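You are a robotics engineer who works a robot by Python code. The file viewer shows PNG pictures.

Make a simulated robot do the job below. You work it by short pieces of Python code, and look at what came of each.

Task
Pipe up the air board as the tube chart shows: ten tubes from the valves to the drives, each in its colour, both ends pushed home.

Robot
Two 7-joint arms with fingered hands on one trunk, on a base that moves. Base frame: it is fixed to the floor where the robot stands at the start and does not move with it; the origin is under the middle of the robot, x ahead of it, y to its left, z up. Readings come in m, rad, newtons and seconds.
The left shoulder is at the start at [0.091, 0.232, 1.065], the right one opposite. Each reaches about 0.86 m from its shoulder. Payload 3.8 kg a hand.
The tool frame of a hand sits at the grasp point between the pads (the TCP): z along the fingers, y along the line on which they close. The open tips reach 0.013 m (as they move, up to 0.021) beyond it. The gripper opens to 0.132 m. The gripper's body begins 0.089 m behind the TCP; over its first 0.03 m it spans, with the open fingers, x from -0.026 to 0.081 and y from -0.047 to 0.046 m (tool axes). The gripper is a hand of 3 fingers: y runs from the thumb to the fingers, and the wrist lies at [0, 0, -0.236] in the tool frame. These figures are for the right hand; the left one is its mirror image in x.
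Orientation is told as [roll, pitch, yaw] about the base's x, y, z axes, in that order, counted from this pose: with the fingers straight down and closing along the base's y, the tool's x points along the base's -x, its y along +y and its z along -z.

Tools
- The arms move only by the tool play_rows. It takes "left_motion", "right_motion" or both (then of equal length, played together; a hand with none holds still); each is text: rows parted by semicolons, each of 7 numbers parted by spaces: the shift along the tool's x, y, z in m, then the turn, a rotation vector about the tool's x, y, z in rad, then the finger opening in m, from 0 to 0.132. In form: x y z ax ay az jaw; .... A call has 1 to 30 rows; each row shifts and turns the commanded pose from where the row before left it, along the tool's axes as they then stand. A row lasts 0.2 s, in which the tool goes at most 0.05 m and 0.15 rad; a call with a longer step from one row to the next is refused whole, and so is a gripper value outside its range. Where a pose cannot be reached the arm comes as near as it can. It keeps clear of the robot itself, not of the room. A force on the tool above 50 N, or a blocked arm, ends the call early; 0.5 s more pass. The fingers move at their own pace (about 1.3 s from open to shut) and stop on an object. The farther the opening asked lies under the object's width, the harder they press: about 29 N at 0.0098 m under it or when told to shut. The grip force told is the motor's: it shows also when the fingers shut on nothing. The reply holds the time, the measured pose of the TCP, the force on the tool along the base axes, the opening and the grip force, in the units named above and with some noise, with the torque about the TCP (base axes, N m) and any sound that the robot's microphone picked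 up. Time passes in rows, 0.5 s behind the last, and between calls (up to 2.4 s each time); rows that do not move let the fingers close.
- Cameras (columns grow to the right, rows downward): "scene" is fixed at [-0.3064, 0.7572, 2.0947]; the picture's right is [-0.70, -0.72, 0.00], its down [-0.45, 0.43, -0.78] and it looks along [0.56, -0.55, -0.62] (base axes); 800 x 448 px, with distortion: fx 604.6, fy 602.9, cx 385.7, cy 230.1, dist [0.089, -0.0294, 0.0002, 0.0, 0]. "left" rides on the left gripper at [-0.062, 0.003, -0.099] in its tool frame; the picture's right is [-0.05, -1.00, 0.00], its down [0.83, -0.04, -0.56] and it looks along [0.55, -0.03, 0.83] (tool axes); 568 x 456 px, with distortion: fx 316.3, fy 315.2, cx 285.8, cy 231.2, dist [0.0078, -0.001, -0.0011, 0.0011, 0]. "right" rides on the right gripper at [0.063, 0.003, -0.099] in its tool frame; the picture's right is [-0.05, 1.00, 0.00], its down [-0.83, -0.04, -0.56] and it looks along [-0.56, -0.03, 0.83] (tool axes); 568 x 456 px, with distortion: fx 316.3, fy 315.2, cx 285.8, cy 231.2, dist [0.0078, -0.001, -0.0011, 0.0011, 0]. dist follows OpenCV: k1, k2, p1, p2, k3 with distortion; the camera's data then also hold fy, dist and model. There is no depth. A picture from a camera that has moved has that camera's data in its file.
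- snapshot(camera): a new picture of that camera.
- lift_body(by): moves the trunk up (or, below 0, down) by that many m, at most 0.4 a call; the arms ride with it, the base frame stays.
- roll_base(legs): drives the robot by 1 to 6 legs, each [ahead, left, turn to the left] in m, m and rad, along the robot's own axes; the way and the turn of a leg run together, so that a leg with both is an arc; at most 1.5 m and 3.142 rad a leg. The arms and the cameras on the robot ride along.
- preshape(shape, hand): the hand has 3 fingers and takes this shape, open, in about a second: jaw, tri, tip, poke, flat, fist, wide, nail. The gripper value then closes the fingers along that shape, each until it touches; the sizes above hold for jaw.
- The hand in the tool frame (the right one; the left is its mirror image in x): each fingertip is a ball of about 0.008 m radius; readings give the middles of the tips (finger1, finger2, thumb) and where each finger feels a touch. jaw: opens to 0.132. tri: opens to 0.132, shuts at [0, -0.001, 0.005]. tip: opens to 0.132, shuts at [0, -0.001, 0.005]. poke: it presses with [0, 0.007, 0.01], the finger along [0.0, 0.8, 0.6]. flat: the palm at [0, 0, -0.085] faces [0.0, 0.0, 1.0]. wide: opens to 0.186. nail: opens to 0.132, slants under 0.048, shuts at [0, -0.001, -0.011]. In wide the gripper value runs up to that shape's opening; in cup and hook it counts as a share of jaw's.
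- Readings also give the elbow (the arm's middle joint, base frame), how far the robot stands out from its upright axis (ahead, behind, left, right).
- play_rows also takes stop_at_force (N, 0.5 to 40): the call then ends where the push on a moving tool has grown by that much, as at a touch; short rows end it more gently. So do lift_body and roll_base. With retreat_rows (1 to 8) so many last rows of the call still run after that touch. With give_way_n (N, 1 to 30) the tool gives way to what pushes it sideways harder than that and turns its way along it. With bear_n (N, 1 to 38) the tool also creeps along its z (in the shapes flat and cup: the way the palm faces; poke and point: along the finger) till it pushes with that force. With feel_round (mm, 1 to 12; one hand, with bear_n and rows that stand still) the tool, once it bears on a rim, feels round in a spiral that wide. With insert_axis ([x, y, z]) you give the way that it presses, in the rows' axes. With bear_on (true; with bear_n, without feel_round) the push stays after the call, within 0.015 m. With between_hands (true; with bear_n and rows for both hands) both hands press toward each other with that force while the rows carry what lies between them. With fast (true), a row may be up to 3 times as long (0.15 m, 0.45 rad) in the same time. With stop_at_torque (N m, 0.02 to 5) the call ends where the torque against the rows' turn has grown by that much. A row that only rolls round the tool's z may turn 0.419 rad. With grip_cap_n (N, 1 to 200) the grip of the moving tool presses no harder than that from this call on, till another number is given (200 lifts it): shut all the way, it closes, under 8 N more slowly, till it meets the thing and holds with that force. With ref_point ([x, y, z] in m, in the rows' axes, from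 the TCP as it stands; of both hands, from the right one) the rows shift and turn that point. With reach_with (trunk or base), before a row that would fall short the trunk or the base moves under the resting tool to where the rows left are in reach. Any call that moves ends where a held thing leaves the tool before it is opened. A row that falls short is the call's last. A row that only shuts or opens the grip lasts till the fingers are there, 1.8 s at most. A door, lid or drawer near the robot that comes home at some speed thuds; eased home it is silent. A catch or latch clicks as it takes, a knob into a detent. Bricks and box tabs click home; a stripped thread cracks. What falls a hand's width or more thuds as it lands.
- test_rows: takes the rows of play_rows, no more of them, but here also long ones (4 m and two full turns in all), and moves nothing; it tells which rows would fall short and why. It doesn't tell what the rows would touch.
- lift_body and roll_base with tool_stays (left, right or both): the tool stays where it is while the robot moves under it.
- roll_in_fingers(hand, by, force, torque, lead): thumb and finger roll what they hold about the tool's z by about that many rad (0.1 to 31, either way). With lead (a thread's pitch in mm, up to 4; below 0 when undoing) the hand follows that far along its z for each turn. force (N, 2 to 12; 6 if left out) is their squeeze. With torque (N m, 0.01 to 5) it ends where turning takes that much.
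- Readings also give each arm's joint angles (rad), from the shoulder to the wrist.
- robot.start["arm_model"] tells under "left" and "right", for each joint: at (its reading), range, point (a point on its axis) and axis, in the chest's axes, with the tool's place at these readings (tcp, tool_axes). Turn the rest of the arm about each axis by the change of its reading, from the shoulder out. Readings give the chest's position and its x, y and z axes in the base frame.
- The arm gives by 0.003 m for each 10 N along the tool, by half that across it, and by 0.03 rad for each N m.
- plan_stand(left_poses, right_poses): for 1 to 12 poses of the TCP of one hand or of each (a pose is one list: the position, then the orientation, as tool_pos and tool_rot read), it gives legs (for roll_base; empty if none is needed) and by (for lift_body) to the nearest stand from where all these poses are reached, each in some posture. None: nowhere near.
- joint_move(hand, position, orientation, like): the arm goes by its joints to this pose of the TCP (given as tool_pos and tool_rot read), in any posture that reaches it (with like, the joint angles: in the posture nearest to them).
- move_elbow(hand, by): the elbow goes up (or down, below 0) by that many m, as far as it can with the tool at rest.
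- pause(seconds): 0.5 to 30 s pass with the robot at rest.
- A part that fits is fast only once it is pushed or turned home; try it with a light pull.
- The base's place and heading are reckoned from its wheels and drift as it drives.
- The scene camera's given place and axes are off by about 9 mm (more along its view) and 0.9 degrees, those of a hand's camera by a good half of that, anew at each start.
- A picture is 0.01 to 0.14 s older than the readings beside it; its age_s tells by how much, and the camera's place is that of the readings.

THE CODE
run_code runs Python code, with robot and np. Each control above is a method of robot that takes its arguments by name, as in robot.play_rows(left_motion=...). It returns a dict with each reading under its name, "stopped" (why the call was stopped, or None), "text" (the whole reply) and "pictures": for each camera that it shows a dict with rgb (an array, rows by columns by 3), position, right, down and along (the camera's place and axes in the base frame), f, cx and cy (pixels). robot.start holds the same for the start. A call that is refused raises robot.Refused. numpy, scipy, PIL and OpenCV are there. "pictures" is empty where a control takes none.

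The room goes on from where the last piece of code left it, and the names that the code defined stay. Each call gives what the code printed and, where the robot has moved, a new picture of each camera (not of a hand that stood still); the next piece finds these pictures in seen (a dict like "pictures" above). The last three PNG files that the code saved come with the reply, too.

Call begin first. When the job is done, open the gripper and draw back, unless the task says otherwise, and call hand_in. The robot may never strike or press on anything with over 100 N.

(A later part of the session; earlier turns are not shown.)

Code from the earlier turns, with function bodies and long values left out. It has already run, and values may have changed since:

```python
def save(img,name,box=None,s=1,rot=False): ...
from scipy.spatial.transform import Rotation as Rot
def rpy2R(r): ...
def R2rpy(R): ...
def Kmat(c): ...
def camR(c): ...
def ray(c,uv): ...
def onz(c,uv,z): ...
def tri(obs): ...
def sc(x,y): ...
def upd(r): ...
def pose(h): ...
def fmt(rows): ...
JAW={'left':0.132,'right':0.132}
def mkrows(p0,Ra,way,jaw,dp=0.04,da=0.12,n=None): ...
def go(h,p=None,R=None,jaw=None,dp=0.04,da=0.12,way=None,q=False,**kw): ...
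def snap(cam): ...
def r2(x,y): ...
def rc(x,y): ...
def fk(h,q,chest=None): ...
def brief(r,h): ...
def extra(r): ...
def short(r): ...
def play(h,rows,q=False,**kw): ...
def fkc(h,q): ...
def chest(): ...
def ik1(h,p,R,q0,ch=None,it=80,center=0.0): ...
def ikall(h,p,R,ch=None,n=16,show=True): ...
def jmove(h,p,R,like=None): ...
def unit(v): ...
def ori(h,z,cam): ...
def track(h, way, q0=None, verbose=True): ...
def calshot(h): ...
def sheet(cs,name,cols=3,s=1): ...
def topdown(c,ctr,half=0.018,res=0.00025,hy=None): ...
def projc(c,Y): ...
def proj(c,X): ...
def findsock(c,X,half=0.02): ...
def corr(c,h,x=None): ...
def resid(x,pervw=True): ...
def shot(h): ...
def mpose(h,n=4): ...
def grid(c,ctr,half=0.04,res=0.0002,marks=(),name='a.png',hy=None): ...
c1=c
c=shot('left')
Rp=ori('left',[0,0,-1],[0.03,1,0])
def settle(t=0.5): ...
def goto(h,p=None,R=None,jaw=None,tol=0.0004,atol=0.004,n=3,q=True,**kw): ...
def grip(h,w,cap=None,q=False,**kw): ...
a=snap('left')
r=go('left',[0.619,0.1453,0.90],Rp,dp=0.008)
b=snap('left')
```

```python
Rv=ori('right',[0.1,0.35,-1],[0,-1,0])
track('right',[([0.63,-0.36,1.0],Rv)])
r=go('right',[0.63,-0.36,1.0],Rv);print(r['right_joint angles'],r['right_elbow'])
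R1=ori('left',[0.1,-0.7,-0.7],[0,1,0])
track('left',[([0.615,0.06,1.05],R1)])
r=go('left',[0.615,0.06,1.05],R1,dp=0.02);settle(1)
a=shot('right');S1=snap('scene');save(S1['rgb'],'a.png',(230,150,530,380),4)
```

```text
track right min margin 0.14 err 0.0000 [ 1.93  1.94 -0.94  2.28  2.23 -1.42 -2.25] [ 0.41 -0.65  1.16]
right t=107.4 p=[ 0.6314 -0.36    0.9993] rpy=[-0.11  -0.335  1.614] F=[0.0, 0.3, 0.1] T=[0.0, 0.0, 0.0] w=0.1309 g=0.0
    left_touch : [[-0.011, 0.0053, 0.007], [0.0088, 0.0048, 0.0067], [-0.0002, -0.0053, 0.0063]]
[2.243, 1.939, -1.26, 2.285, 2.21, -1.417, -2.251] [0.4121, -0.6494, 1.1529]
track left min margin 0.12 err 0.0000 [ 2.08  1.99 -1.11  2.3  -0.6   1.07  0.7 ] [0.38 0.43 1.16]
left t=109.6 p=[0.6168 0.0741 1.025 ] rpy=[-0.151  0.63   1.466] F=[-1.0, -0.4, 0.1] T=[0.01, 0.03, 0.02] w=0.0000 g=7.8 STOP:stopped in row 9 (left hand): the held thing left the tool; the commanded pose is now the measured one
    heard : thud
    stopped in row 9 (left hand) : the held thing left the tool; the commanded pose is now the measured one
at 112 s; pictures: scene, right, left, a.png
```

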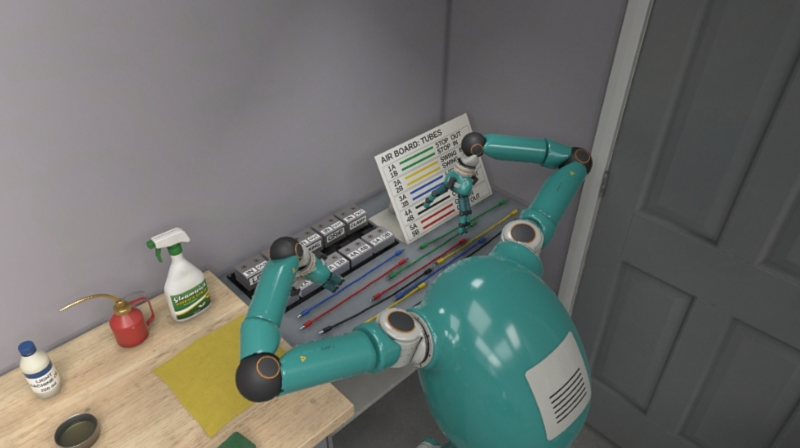

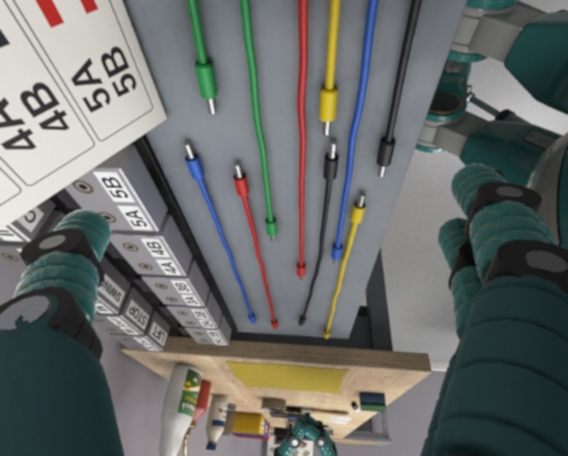

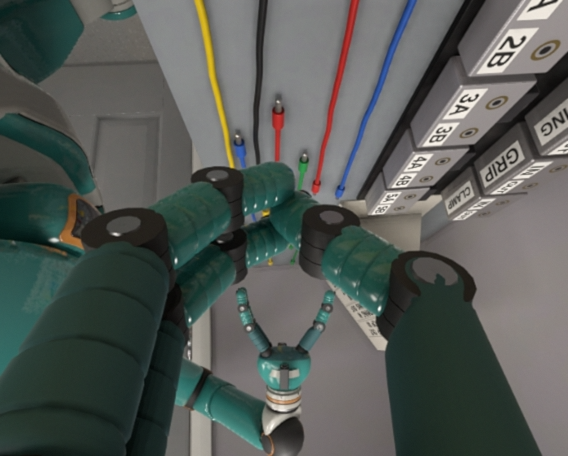

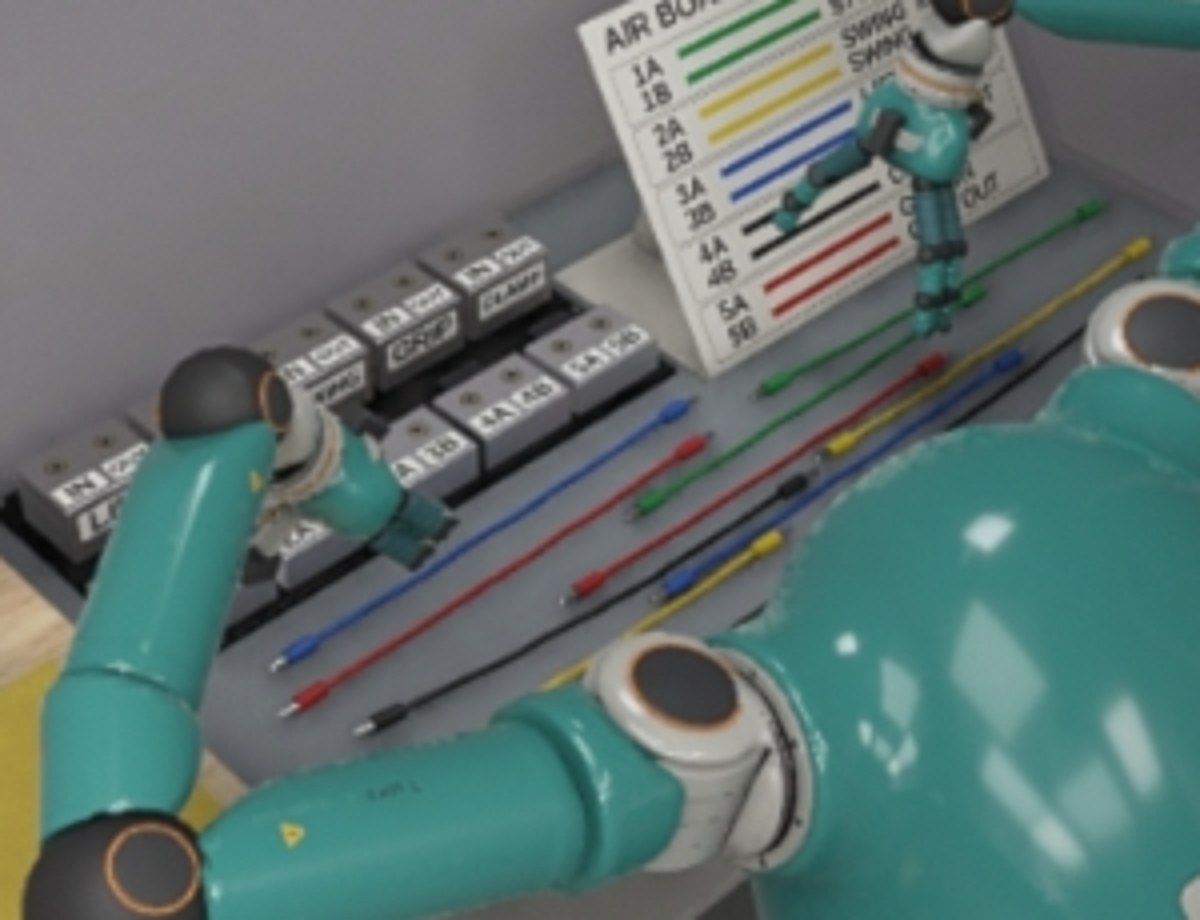

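```python
r=upd(robot.preshape(shape='nail',hand='left'));JAW['left']=0.132
r=grip('left',0.022)
Rl=ori('left',[0.15,-0.25,-1],[0,1,0])
r=go('left',[0.66,-0.03,1.0],Rl)
Rv=ori('right',[0.1,1,-0.1],[0,0,1])
track('right',[([0.65,-0.13,0.98],Rv)])
Rv=ori('right',[0.1,1,-0.55],[0,0,-1])
r=go('right',[0.65,-0.12,1.01],Rv);settle()
a=shot('right');u=proj(a,pose('left')[0])[0];print(u)
save(a['rgb'],'a.png',(int(u[0]-100),int(u[1]-110),int(u[0]+100),int(u[1]+40)),6)
b=shot('left');save(b['rgb'],'b.png',(180,130,420,310),5)
```

```text
left t=117.3 p=[0.6164 0.0743 1.0251] rpy=[-0.151  0.63   1.466] F=[-0.8, -0.4, 0.3] T=[0.01, 0.02, 0.02] w=0.0217 g=0.0
    left_mean force : [0.14, -0.03, 0.03]
    right_mean force : [-0.01, -0.23, 0.01]
    tips [[-0.0118, 0.0176, -0.0108], [0.0115, 0.0181, -0.0105], [0.0008, -0.0198, -0.0126]]
left t=118.6 p=[ 0.6601 -0.0302  1.001 ] rpy=[-0.15   0.237  1.533] F=[-0.3, 0.1, 0.0] T=[-0.05, -0.01, -0.03] w=0.0219 g=0.0
track right min margin 0.00 err 0.2098 [ 1.95  1.57 -1.68  2.42 -2.27 -0.32 -1.02] [ 0.52 -0.62  1.11]
right t=120.4 p=[ 0.6499 -0.1171  1.0083] rpy=[-0.009 -1.07   1.477] F=[-0.9, 0.3, 0.0] T=[0.0, -0.03, -0.03] w=0.1309 g=0.1
[281.2815 202.8012]
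at 121 s; pictures: scene, right, left, a.png, b.png
```

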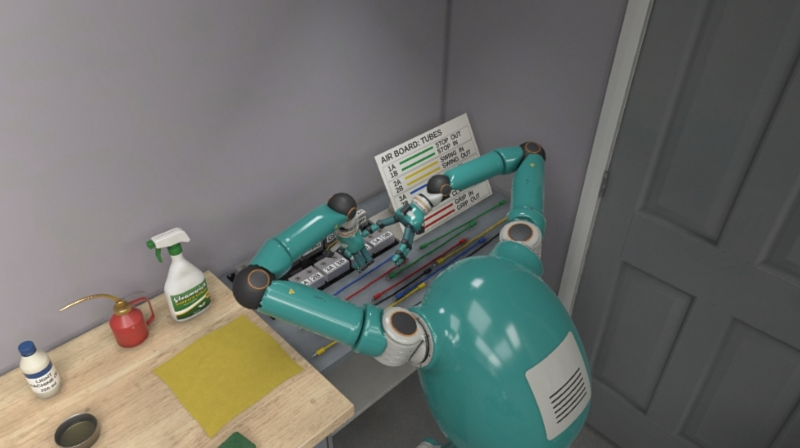

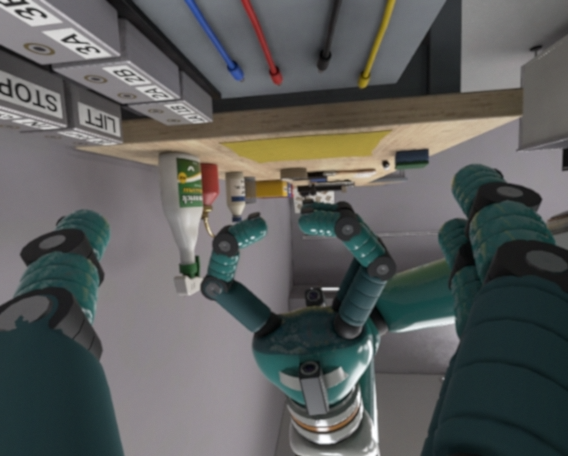

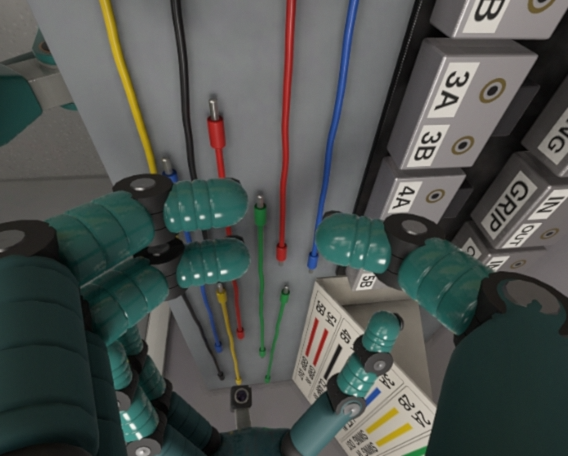

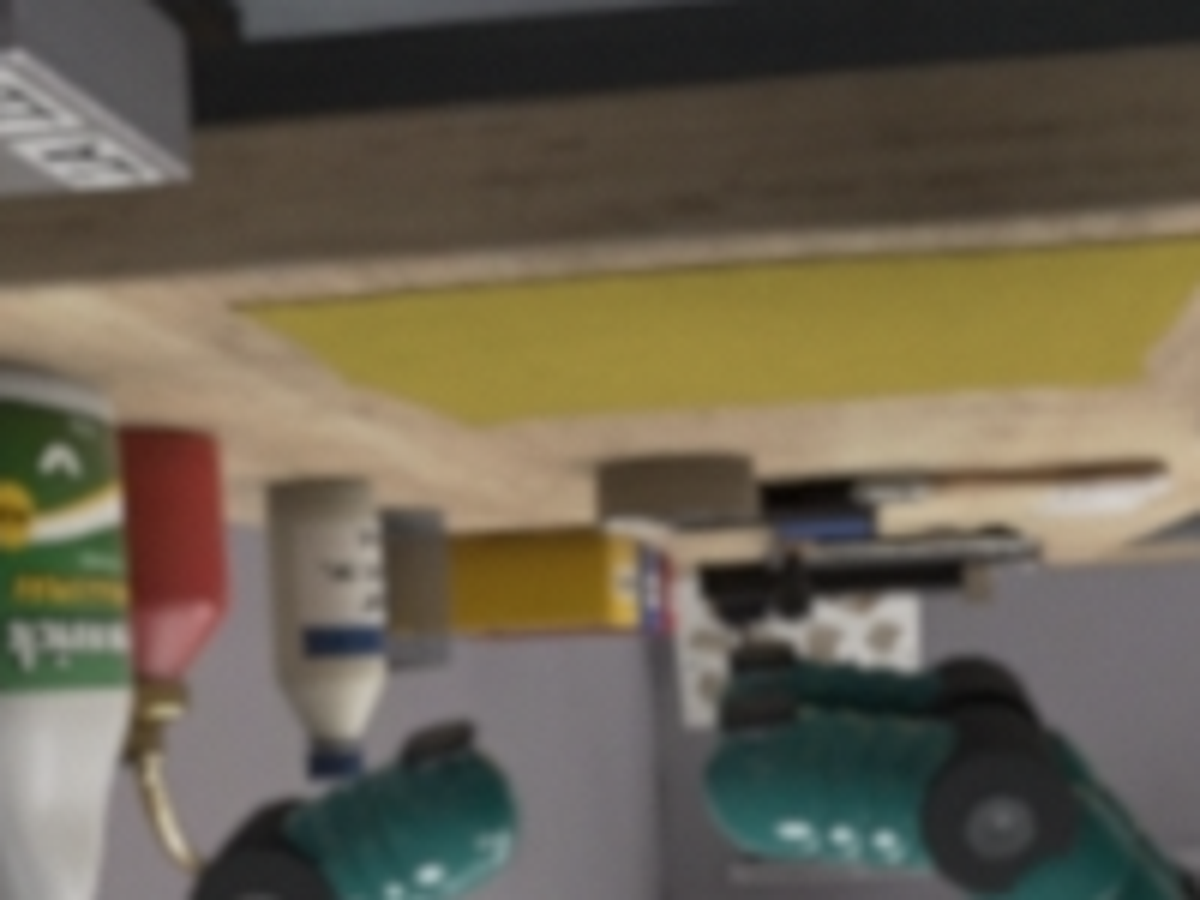

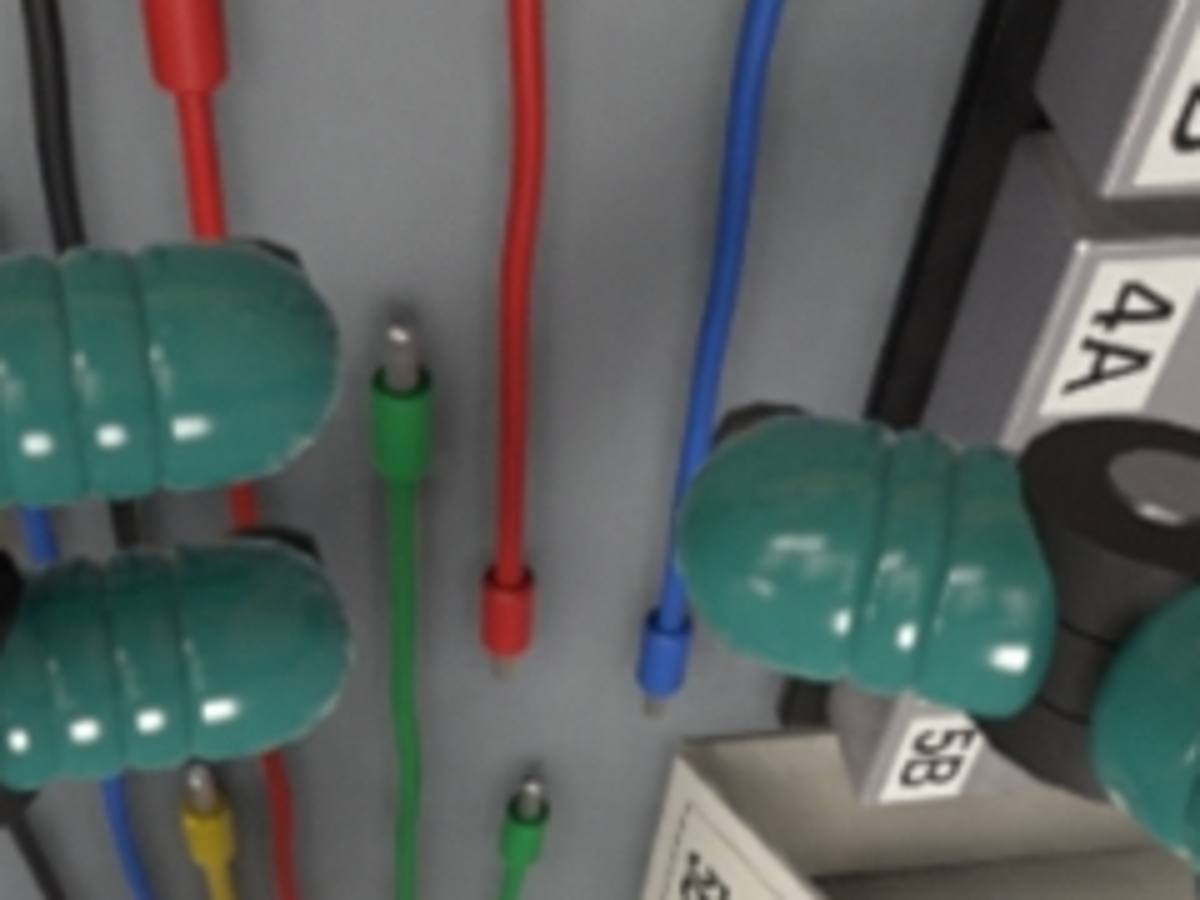

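```python
r=go('right',[0.65,-0.2,1.01],ori('right',[0.1,0.3,-1],[-0.3,-1,0]))
r=go('left',way=[([0.64,0.15,1.08],ori('left',[0.3,0,-1],[0.5,1,0])),([0.62,0.36,1.08],ori('left',[0.5,0,-1],[1,0,0]))]);print(r['left_joint angles'],r['left_elbow'])
r=upd(robot.preshape(shape='nail',hand='right'));JAW['right']=0.132
Rp=ori('right',[0,0,-1],[0,1,0])
way=[([0.65,-0.08,0.98],ori('right',[0,0,-1],[-1,0,0])),([0.62,0.11,0.90],Rp)]
track('right',way)
r=go('right',way=way,jaw=0.04);r=settle();print(r['right_joint angles'],r['right_elbow'])
c=shot('right'); grid(c,[0.62,0.11,0.8567],marks=[[0.62,0.11]],half=0.05)
```

```text
right t=122.7 p=[ 0.6509 -0.2022  1.0133] rpy=[-0.004 -0.309  1.282] F=[-1.0, -0.4, -0.3] T=[-0.01, 0.03, 0.01] w=0.1309 g=0.1
left t=126.2 p=[0.6185 0.3599 1.0788] rpy=[ 0.003 -0.468  0.   ] F=[-1.1, -0.1, 0.0] T=[0.02, 0.04, -0.02] w=0.0219 g=0.0
[2.496, 2.307, -1.292, 2.068, -1.267, 1.733, -1.227] [0.2828, 0.43, 1.1111]
track right min margin 0.32 err 0.0000 [ 2.4   0.11 -1.36  1.28  1.84 -1.53  1.69] [ 0.63 -0.19  1.14]
right t=132.5 p=[0.6206 0.1099 0.8988] rpy=[ 0.003 -0.003 -1.575] F=[-0.9, 0.2, 0.7] T=[0.01, -0.05, 0.01] w=0.0401 g=0.1
[2.691, 0.119, -1.73, 1.276, 2.253, -1.253, 1.546] [0.5908, -0.1756, 1.2087]
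at 133 s; pictures: scene, right, left, a.png
```

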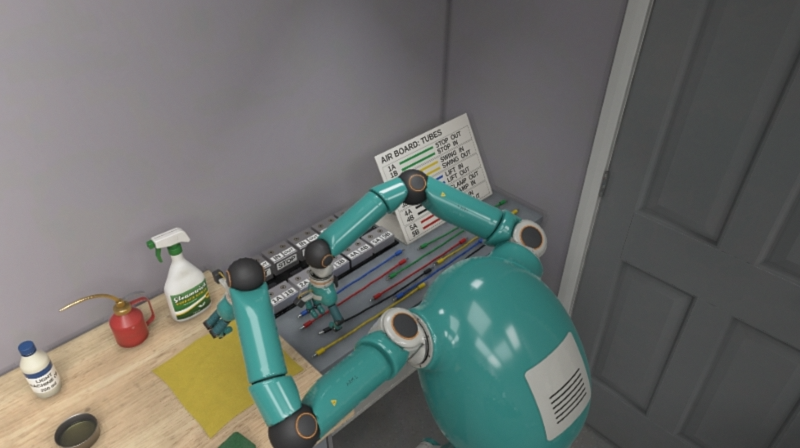

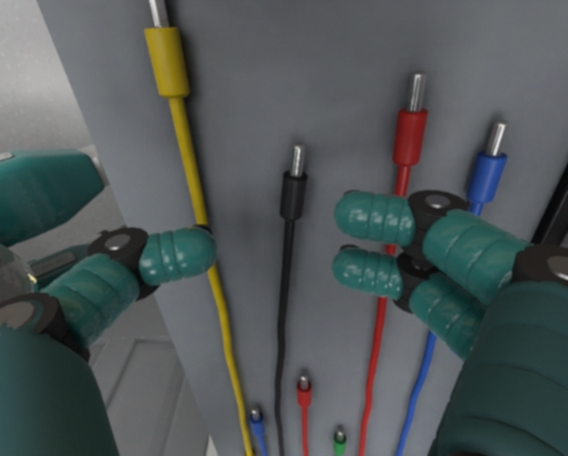

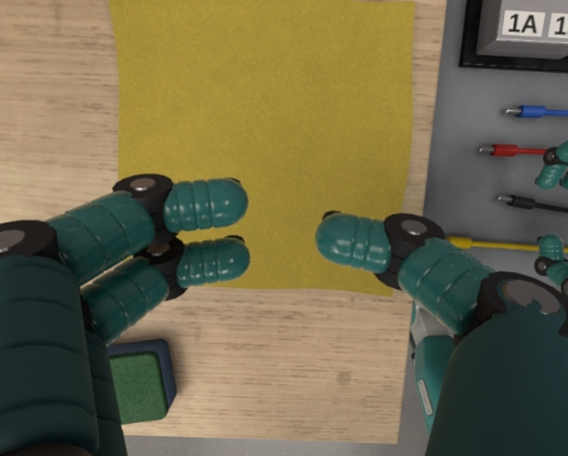

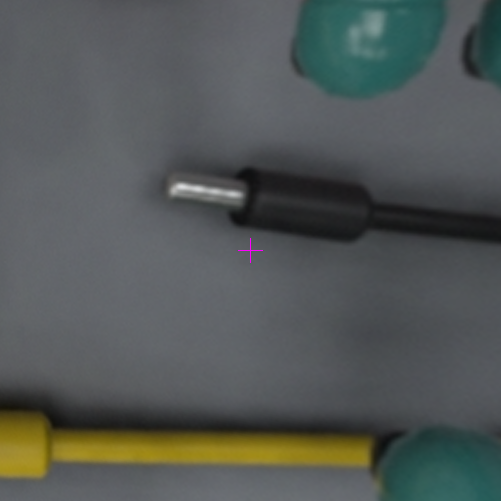

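```python
Rp=ori('right',[0,0,-1],[0.136,0.99,0])
r=goto('right',[0.6292,0.0998,0.872],Rp,jaw=0.022)
r=goto('right',[0.6292,0.0998,0.855],Rp,dp=0.005,q=False)
a=snap('right')
r=play('right',[[0,0,0,0,0,0,0.022]]*6,bear_n=3)
r=play('right',[[0,0,0,0,0,0,0.0]]*2,bear_n=3,grip_cap_n=5);print(r['right_fingertips'])
b=snap('right')
r=play('right',[[0,0,-0.008,0,0,0,0.0]]*3);print(r['right_fingertips'])
c=snap('right');sheet([a,b,c],'a.png')
```

```text
right t=140.0 p=[0.63   0.1014 0.8565] rpy=[ 0.002  0.003 -1.704] F=[0.7, -0.1, 0.1] T=[0.0, 0.0, 0.04] w=0.0209 g=0.1
    left_mean force : [0.2, 0.31, 0.13]
    right_mean force : [0.01, -0.03, -0.29]
right t=141.6 p=[0.6301 0.1019 0.8488] rpy=[ 0.004  0.001 -1.704] F=[0.3, -0.1, 0.9] T=[-0.02, -0.02, 0.0] w=0.0209 g=0.1
    left_mean force : [0.13, -0.13, 0.02]
    right_mean force : [0.11, 0.04, 0.1]
right t=143.5 p=[0.6298 0.1019 0.8467] rpy=[ 0.004  0.003 -1.704] F=[0.8, -0.5, 3.5] T=[-0.01, 0.0, 0.02] w=0.0082 g=4.7
    left_mean force : [-0.19, 0.13, 0.35]
    right_mean force : [0.4, -0.74, 3.26]
    right_touch : [[0.011, 0.0043, -0.0097], [-0.0086, 0.0053, -0.0099], [0.0004, -0.0071, -0.0107]]
[[0.0121, 0.0107, -0.0112], [-0.0121, 0.0109, -0.0109], [0.0001, -0.0139, -0.0128]]
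right t=144.4 p=[0.6305 0.1009 0.8705] rpy=[ 0.004  0.003 -1.704] F=[-0.3, -1.1, -1.4] T=[-0.01, 0.01, 0.0] w=0.0077 g=4.5
    right_touch : [[0.0113, 0.0041, -0.0101], [-0.0087, 0.0053, -0.0104], [0.0003, -0.0071, -0.0117]]
[[0.0121, 0.0107, -0.0112], [-0.0121, 0.0109, -0.0109], [0.0001, -0.0139, -0.0128]]
at 144 s; pictures: scene, right, a.png
```

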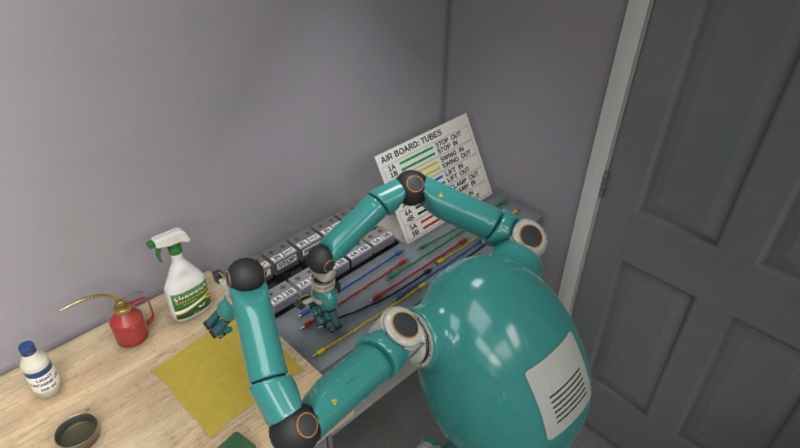

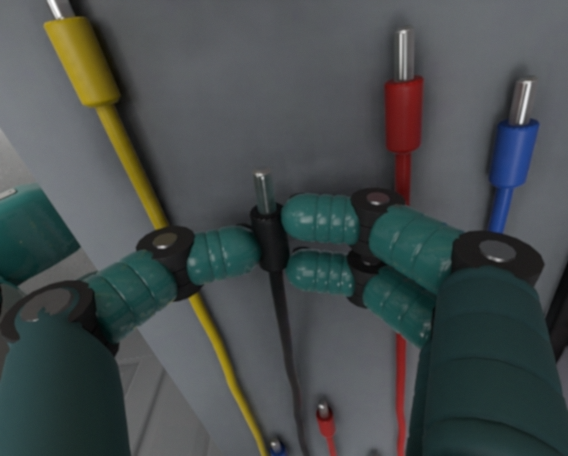

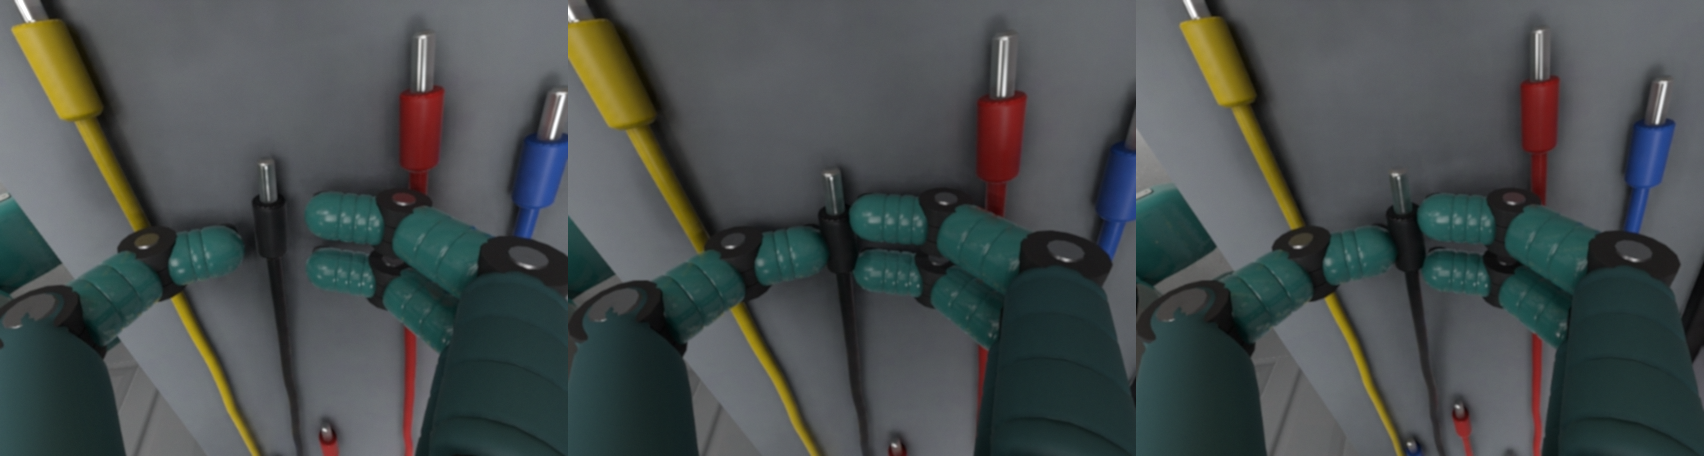

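```python
r=grip('right',0.0,cap=12)
R1=ori('right',[0.05,0.4,-1],[0.136,0.99,0])
r=go('right',[0.625,0.07,0.97],R1,dp=0.015);print(r['right_joint angles'],r['right_elbow'])
R1=ori('right',[0.05,1,-1],[0.05,1,1])
r=go('right',[0.62,0.01,1.06],R1,dp=0.015);print(r['right_joint angles'],r['right_elbow'])
Rl=ori('left',[0.0,-0.8,-1],[-1,0.3,0])
track('left',[([0.74,0.2,1.02],ori('left',[0.4,-1,-0.6],[1,0,0]))])
r=go('left',[0.76,0.16,1.02],ori('left',[0.4,-1,-0.6],[1,0,0]));settle()
S1=snap('scene');save(S1['rgb'],'a.png',(230,150,530,380),4)
```

```text
right t=145.1 p=[0.6304 0.1011 0.8704] rpy=[ 0.002  0.003 -1.704] F=[-0.9, 0.5, 0.3] T=[0.0, 0.03, 0.02] w=0.0060 g=12.1
    left_mean force : [0.46, -0.1, 0.08]
    right_mean force : [-0.25, -0.13, 0.2]
    right_touch : [[0.0115, 0.0042, -0.0097], [-0.0095, 0.0051, -0.01], [0.0002, -0.0074, -0.0097]]
    tips [[0.0122, 0.0102, -0.0105], [-0.0119, 0.01, -0.0107], [-0.0004, -0.0131, -0.0119]]
right t=147.1 p=[0.6223 0.0712 0.9713] rpy=[-0.003  0.37  -1.706] F=[0.0, 0.0, -0.2] T=[0.01, 0.0, -0.01] w=0.0050 g=11.4
    right_touch : [[0.0108, 0.0037, -0.0099], [-0.0091, 0.0052, -0.009], [0.0005, -0.0063, -0.0099]]
[2.67, 0.552, -1.597, 1.773, 2.054, -0.956, 1.852] [0.6172, -0.3063, 1.2468]
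right t=149.3 p=[0.6203 0.0089 1.0596] rpy=[-0.003  0.793 -1.625] F=[0.4, 1.1, 0.8] T=[0.0, -0.01, 0.0] w=0.0049 g=12.4
    right_touch : [[0.0104, 0.0035, -0.0105], [-0.0093, 0.0049, -0.0086], [-0.0002, -0.0075, -0.0097]]
[2.553, 1.018, -1.426, 2.119, 1.997, -0.707, 1.761] [0.6081, -0.4564, 1.2334]
track left min margin 0.27 err 0.0000 [ 1.98  2.04 -1.49  1.85 -0.3   1.01 -1.49] [0.37 0.43 1.14]
left t=151.5 p=[0.7623 0.1598 1.0188] rpy=[-1.054 -0.165  0.288] F=[0.1, 0.1, 0.2] T=[-0.02, -0.01, 0.02] w=0.0219 g=0.1
    right_touch : [[0.0105, 0.0039, -0.0096], [-0.0092, 0.0051, -0.0098], [-0.0004, -0.0072, -0.0101]]
at 152 s; pictures: scene, right, left, a.png
```

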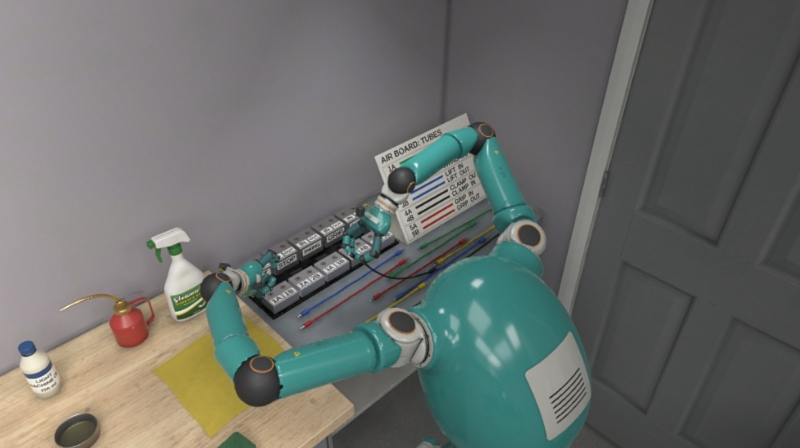

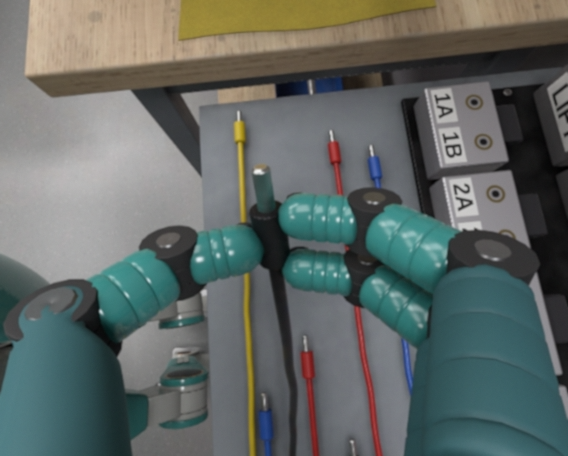

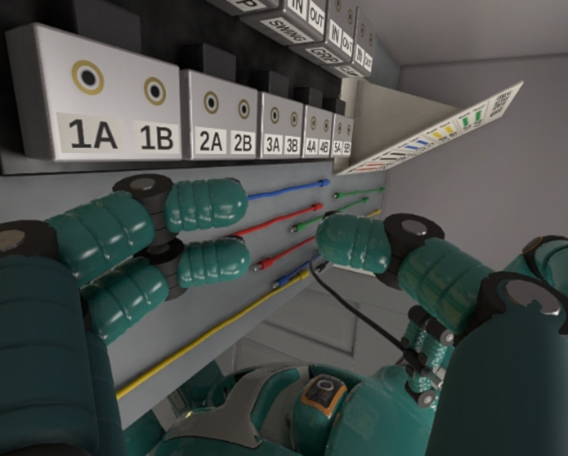

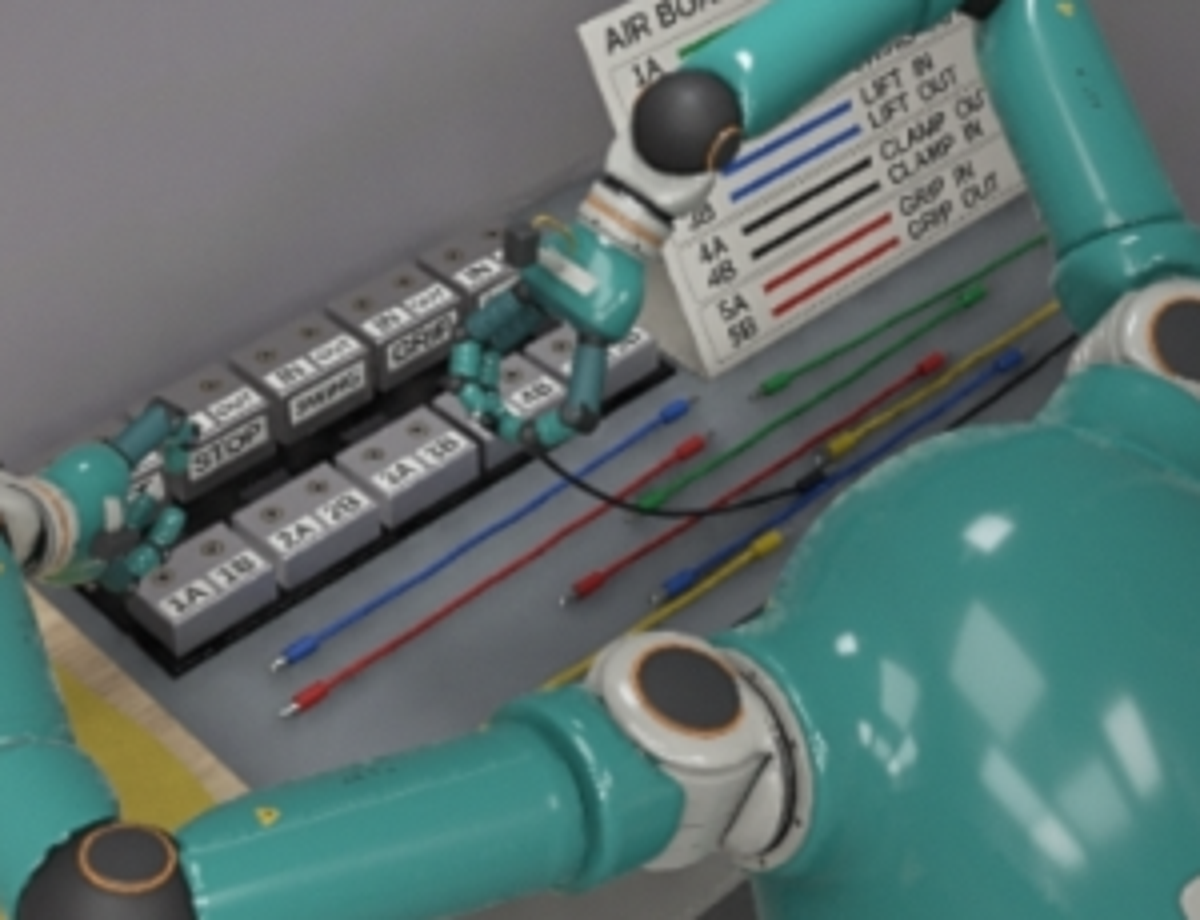

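```python
R1=ori('right',[0.1,1,-0.35],[0,0,1]);R2=ori('right',[0.2,1,0],[0,0,1])
way=[([0.62,-0.08,1.17],R1),([0.64,-0.12,1.28],R2)]
track('right',way)
r=go('right',way=way,dp=0.015);print(r['right_joint angles'],r['right_elbow'])
r=upd(robot.preshape(shape='jaw',hand='left'));JAW['left']=0.132
Rl=ori('left',[0.0,-0.7,-1],[0,1,0])
track('left',[([0.64,0.0,0.98],Rl)])
r=go('left',[0.64,0.0,0.98],Rl);settle()
ims=[]
for i in range(3): ims.append(snap('left'));settle(0.5)
sheet(ims,'b.png')
S1=snap('scene');save(S1['rgb'],'a.png',(230,100,530,380),4)
```

```text
track right min margin 0.22 err 0.0000 [ 1.96  1.52 -0.59  2.23  2.16 -0.43  1.66] [ 0.53 -0.61  1.14]
right t=156.0 p=[ 0.6405 -0.1212  1.2788] rpy=[-2.542  1.568  1.978] F=[-0.7, 0.2, -0.5] T=[0.0, 0.0, 0.02] w=0.0051 g=12.1
    right_touch : [[0.0109, 0.0039, -0.0095], [-0.0086, 0.005, -0.0085], [0.0005, -0.0076, -0.0101]]
[2.208, 1.62, -0.922, 2.244, 2.464, -0.314, 1.372] [0.5024, -0.6156, 1.1705]
track left min margin 0.23 err 0.0000 [ 2.04  1.61 -1.14  2.28 -0.93  1.08  1.1 ] [0.5  0.4  1.14]
left t=160.3 p=[0.6407 0.0003 0.9834] rpy=[0.004 0.614 1.571] F=[-0.9, 0.3, 1.0] T=[0.04, 0.06, 0.0] w=0.1306 g=0.2
    right_touch : [[0.0111, 0.0034, -0.0099], [-0.0088, 0.0046, -0.0087], [-0.0001, -0.0073, -0.0103]]
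at 162 s; pictures: scene, right, left, b.png, a.png
```

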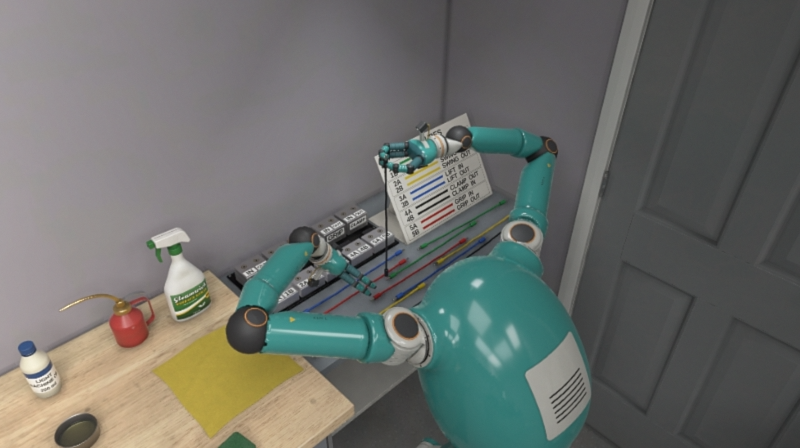

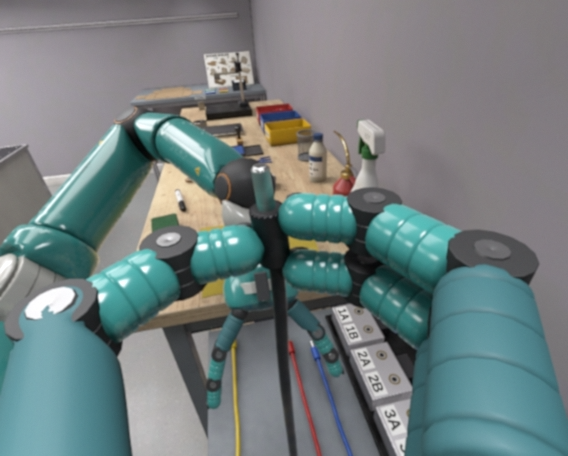

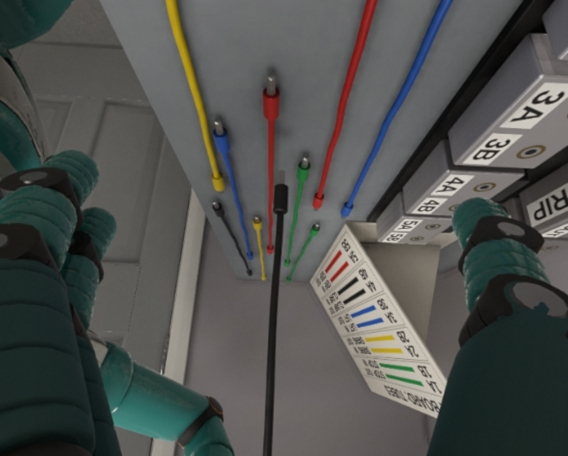

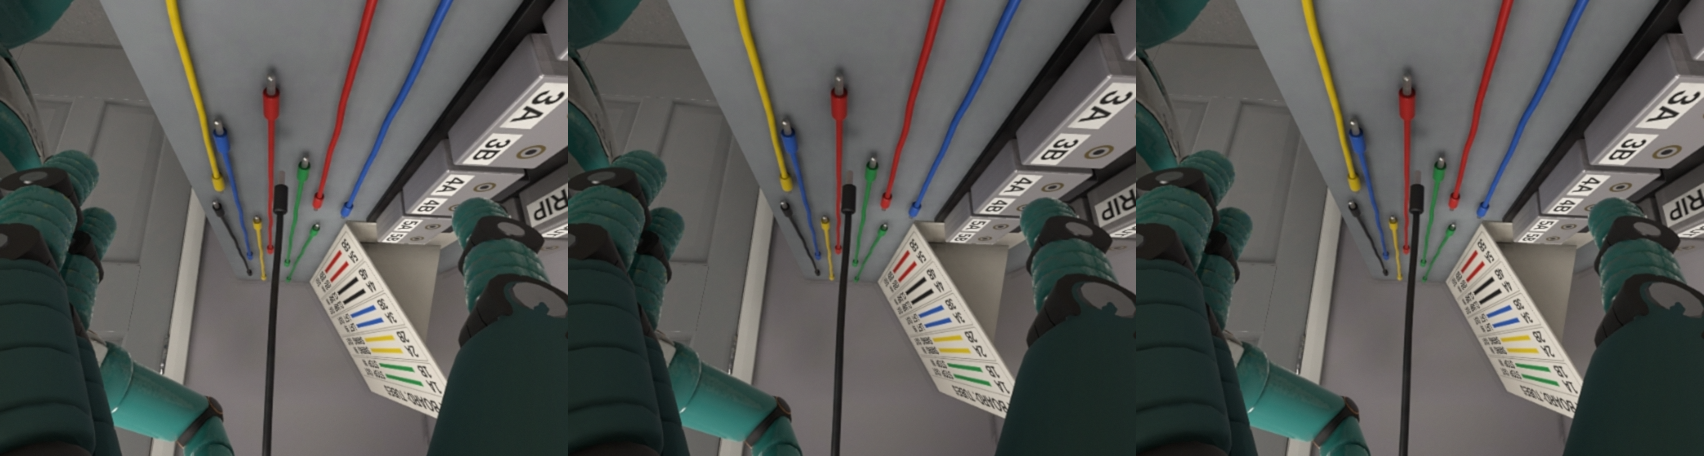

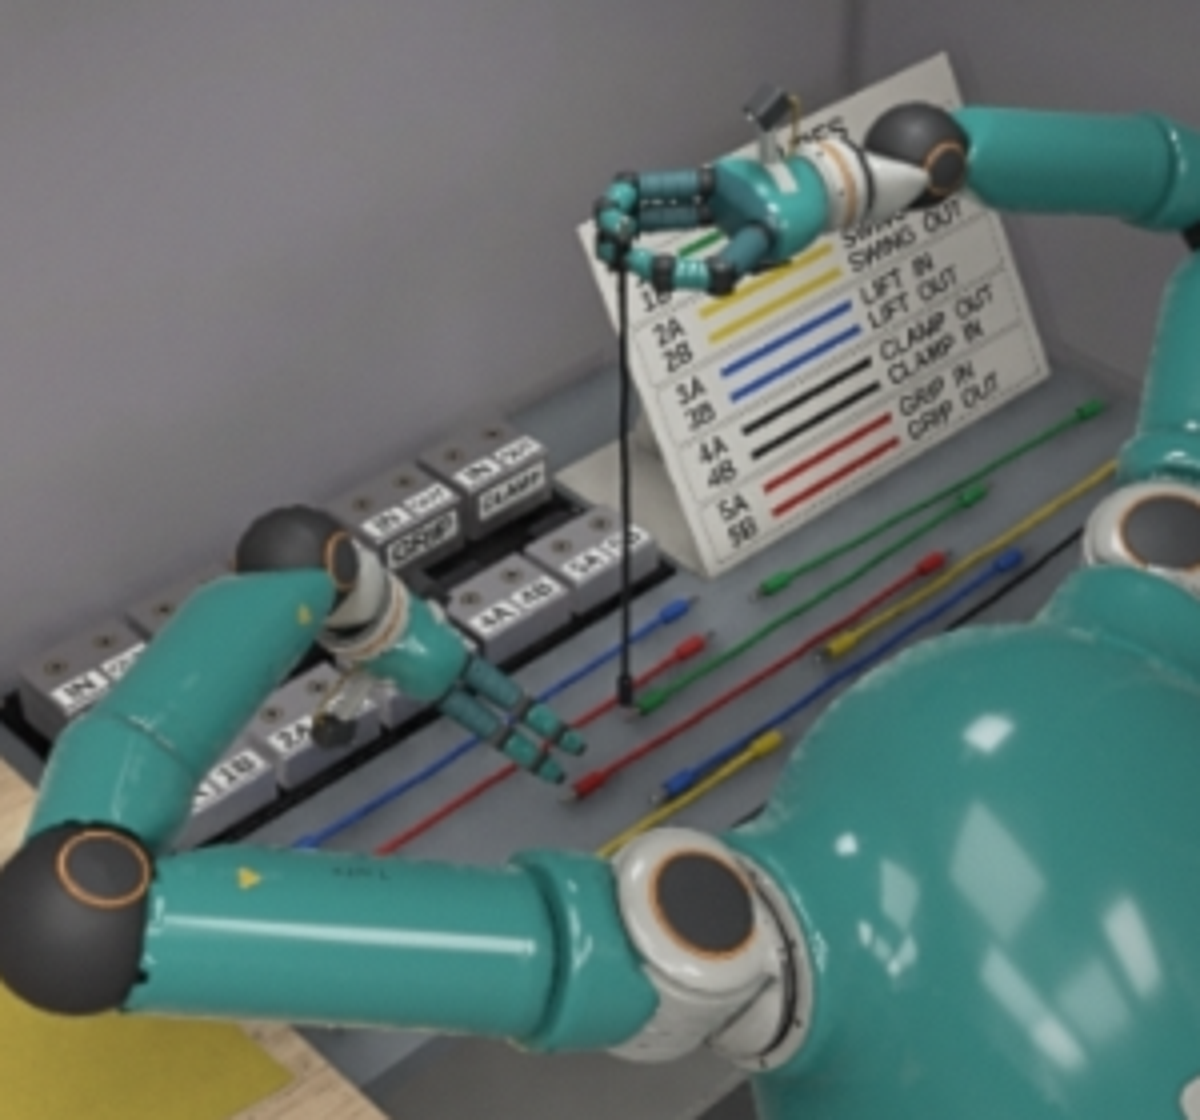

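```python
Rl=ori('left',[0.25,-0.8,-0.6],[0,0,-1])
r=go('left',[0.68,0.16,1.12],Rl);print(r['left_joint angles'],r['left_elbow'])
p,R=pose('right')
for a in (1,-1):
    Rn=R@Rot.from_rotvec([0,0,a*1.3]).as_matrix(); print(a,-Rn[:,0])
Rn=R@Rot.from_rotvec([0,0,-1.3]).as_matrix()
if -Rn[0,0]<0: Rn=R@Rot.from_rotvec([0,0,1.3]).as_matrix()
r=go('right',p,Rn,da=0.08);settle(2)
T1=shot('left');T1p=pose('right');save(T1['rgb'],'a.png',None,2,True)
```

```text
left t=164.0 p=[0.6768 0.1586 1.1199] rpy=[-0.001  0.953  1.872] F=[-0.5, -0.5, -0.1] T=[0.0, 0.0, -0.02] w=0.1306 g=0.0
    right_touch : [[0.0111, 0.0035, -0.0087], [-0.0084, 0.0052, -0.008], [-0.0008, -0.0064, -0.0094]]
[2.541, 2.061, -1.566, 1.939, -0.529, 1.265, 0.771] [0.3596, 0.4365, 1.1364]
1 [-0.9455  0.1878 -0.2661]
-1 [ 0.945  -0.1864 -0.2689]
right t=167.7 p=[ 0.6411 -0.1204  1.2777] rpy=[ 1.575  0.275 -0.196] F=[0.1, 0.4, 0.1] T=[0.02, 0.0, 0.0] w=0.0053 g=12.3
    right_touch : [[0.0107, 0.0037, -0.0082], [-0.0078, 0.0053, -0.0068], [0.0009, -0.0069, -0.009]]
at 170 s; pictures: scene, right, left, a.png
```

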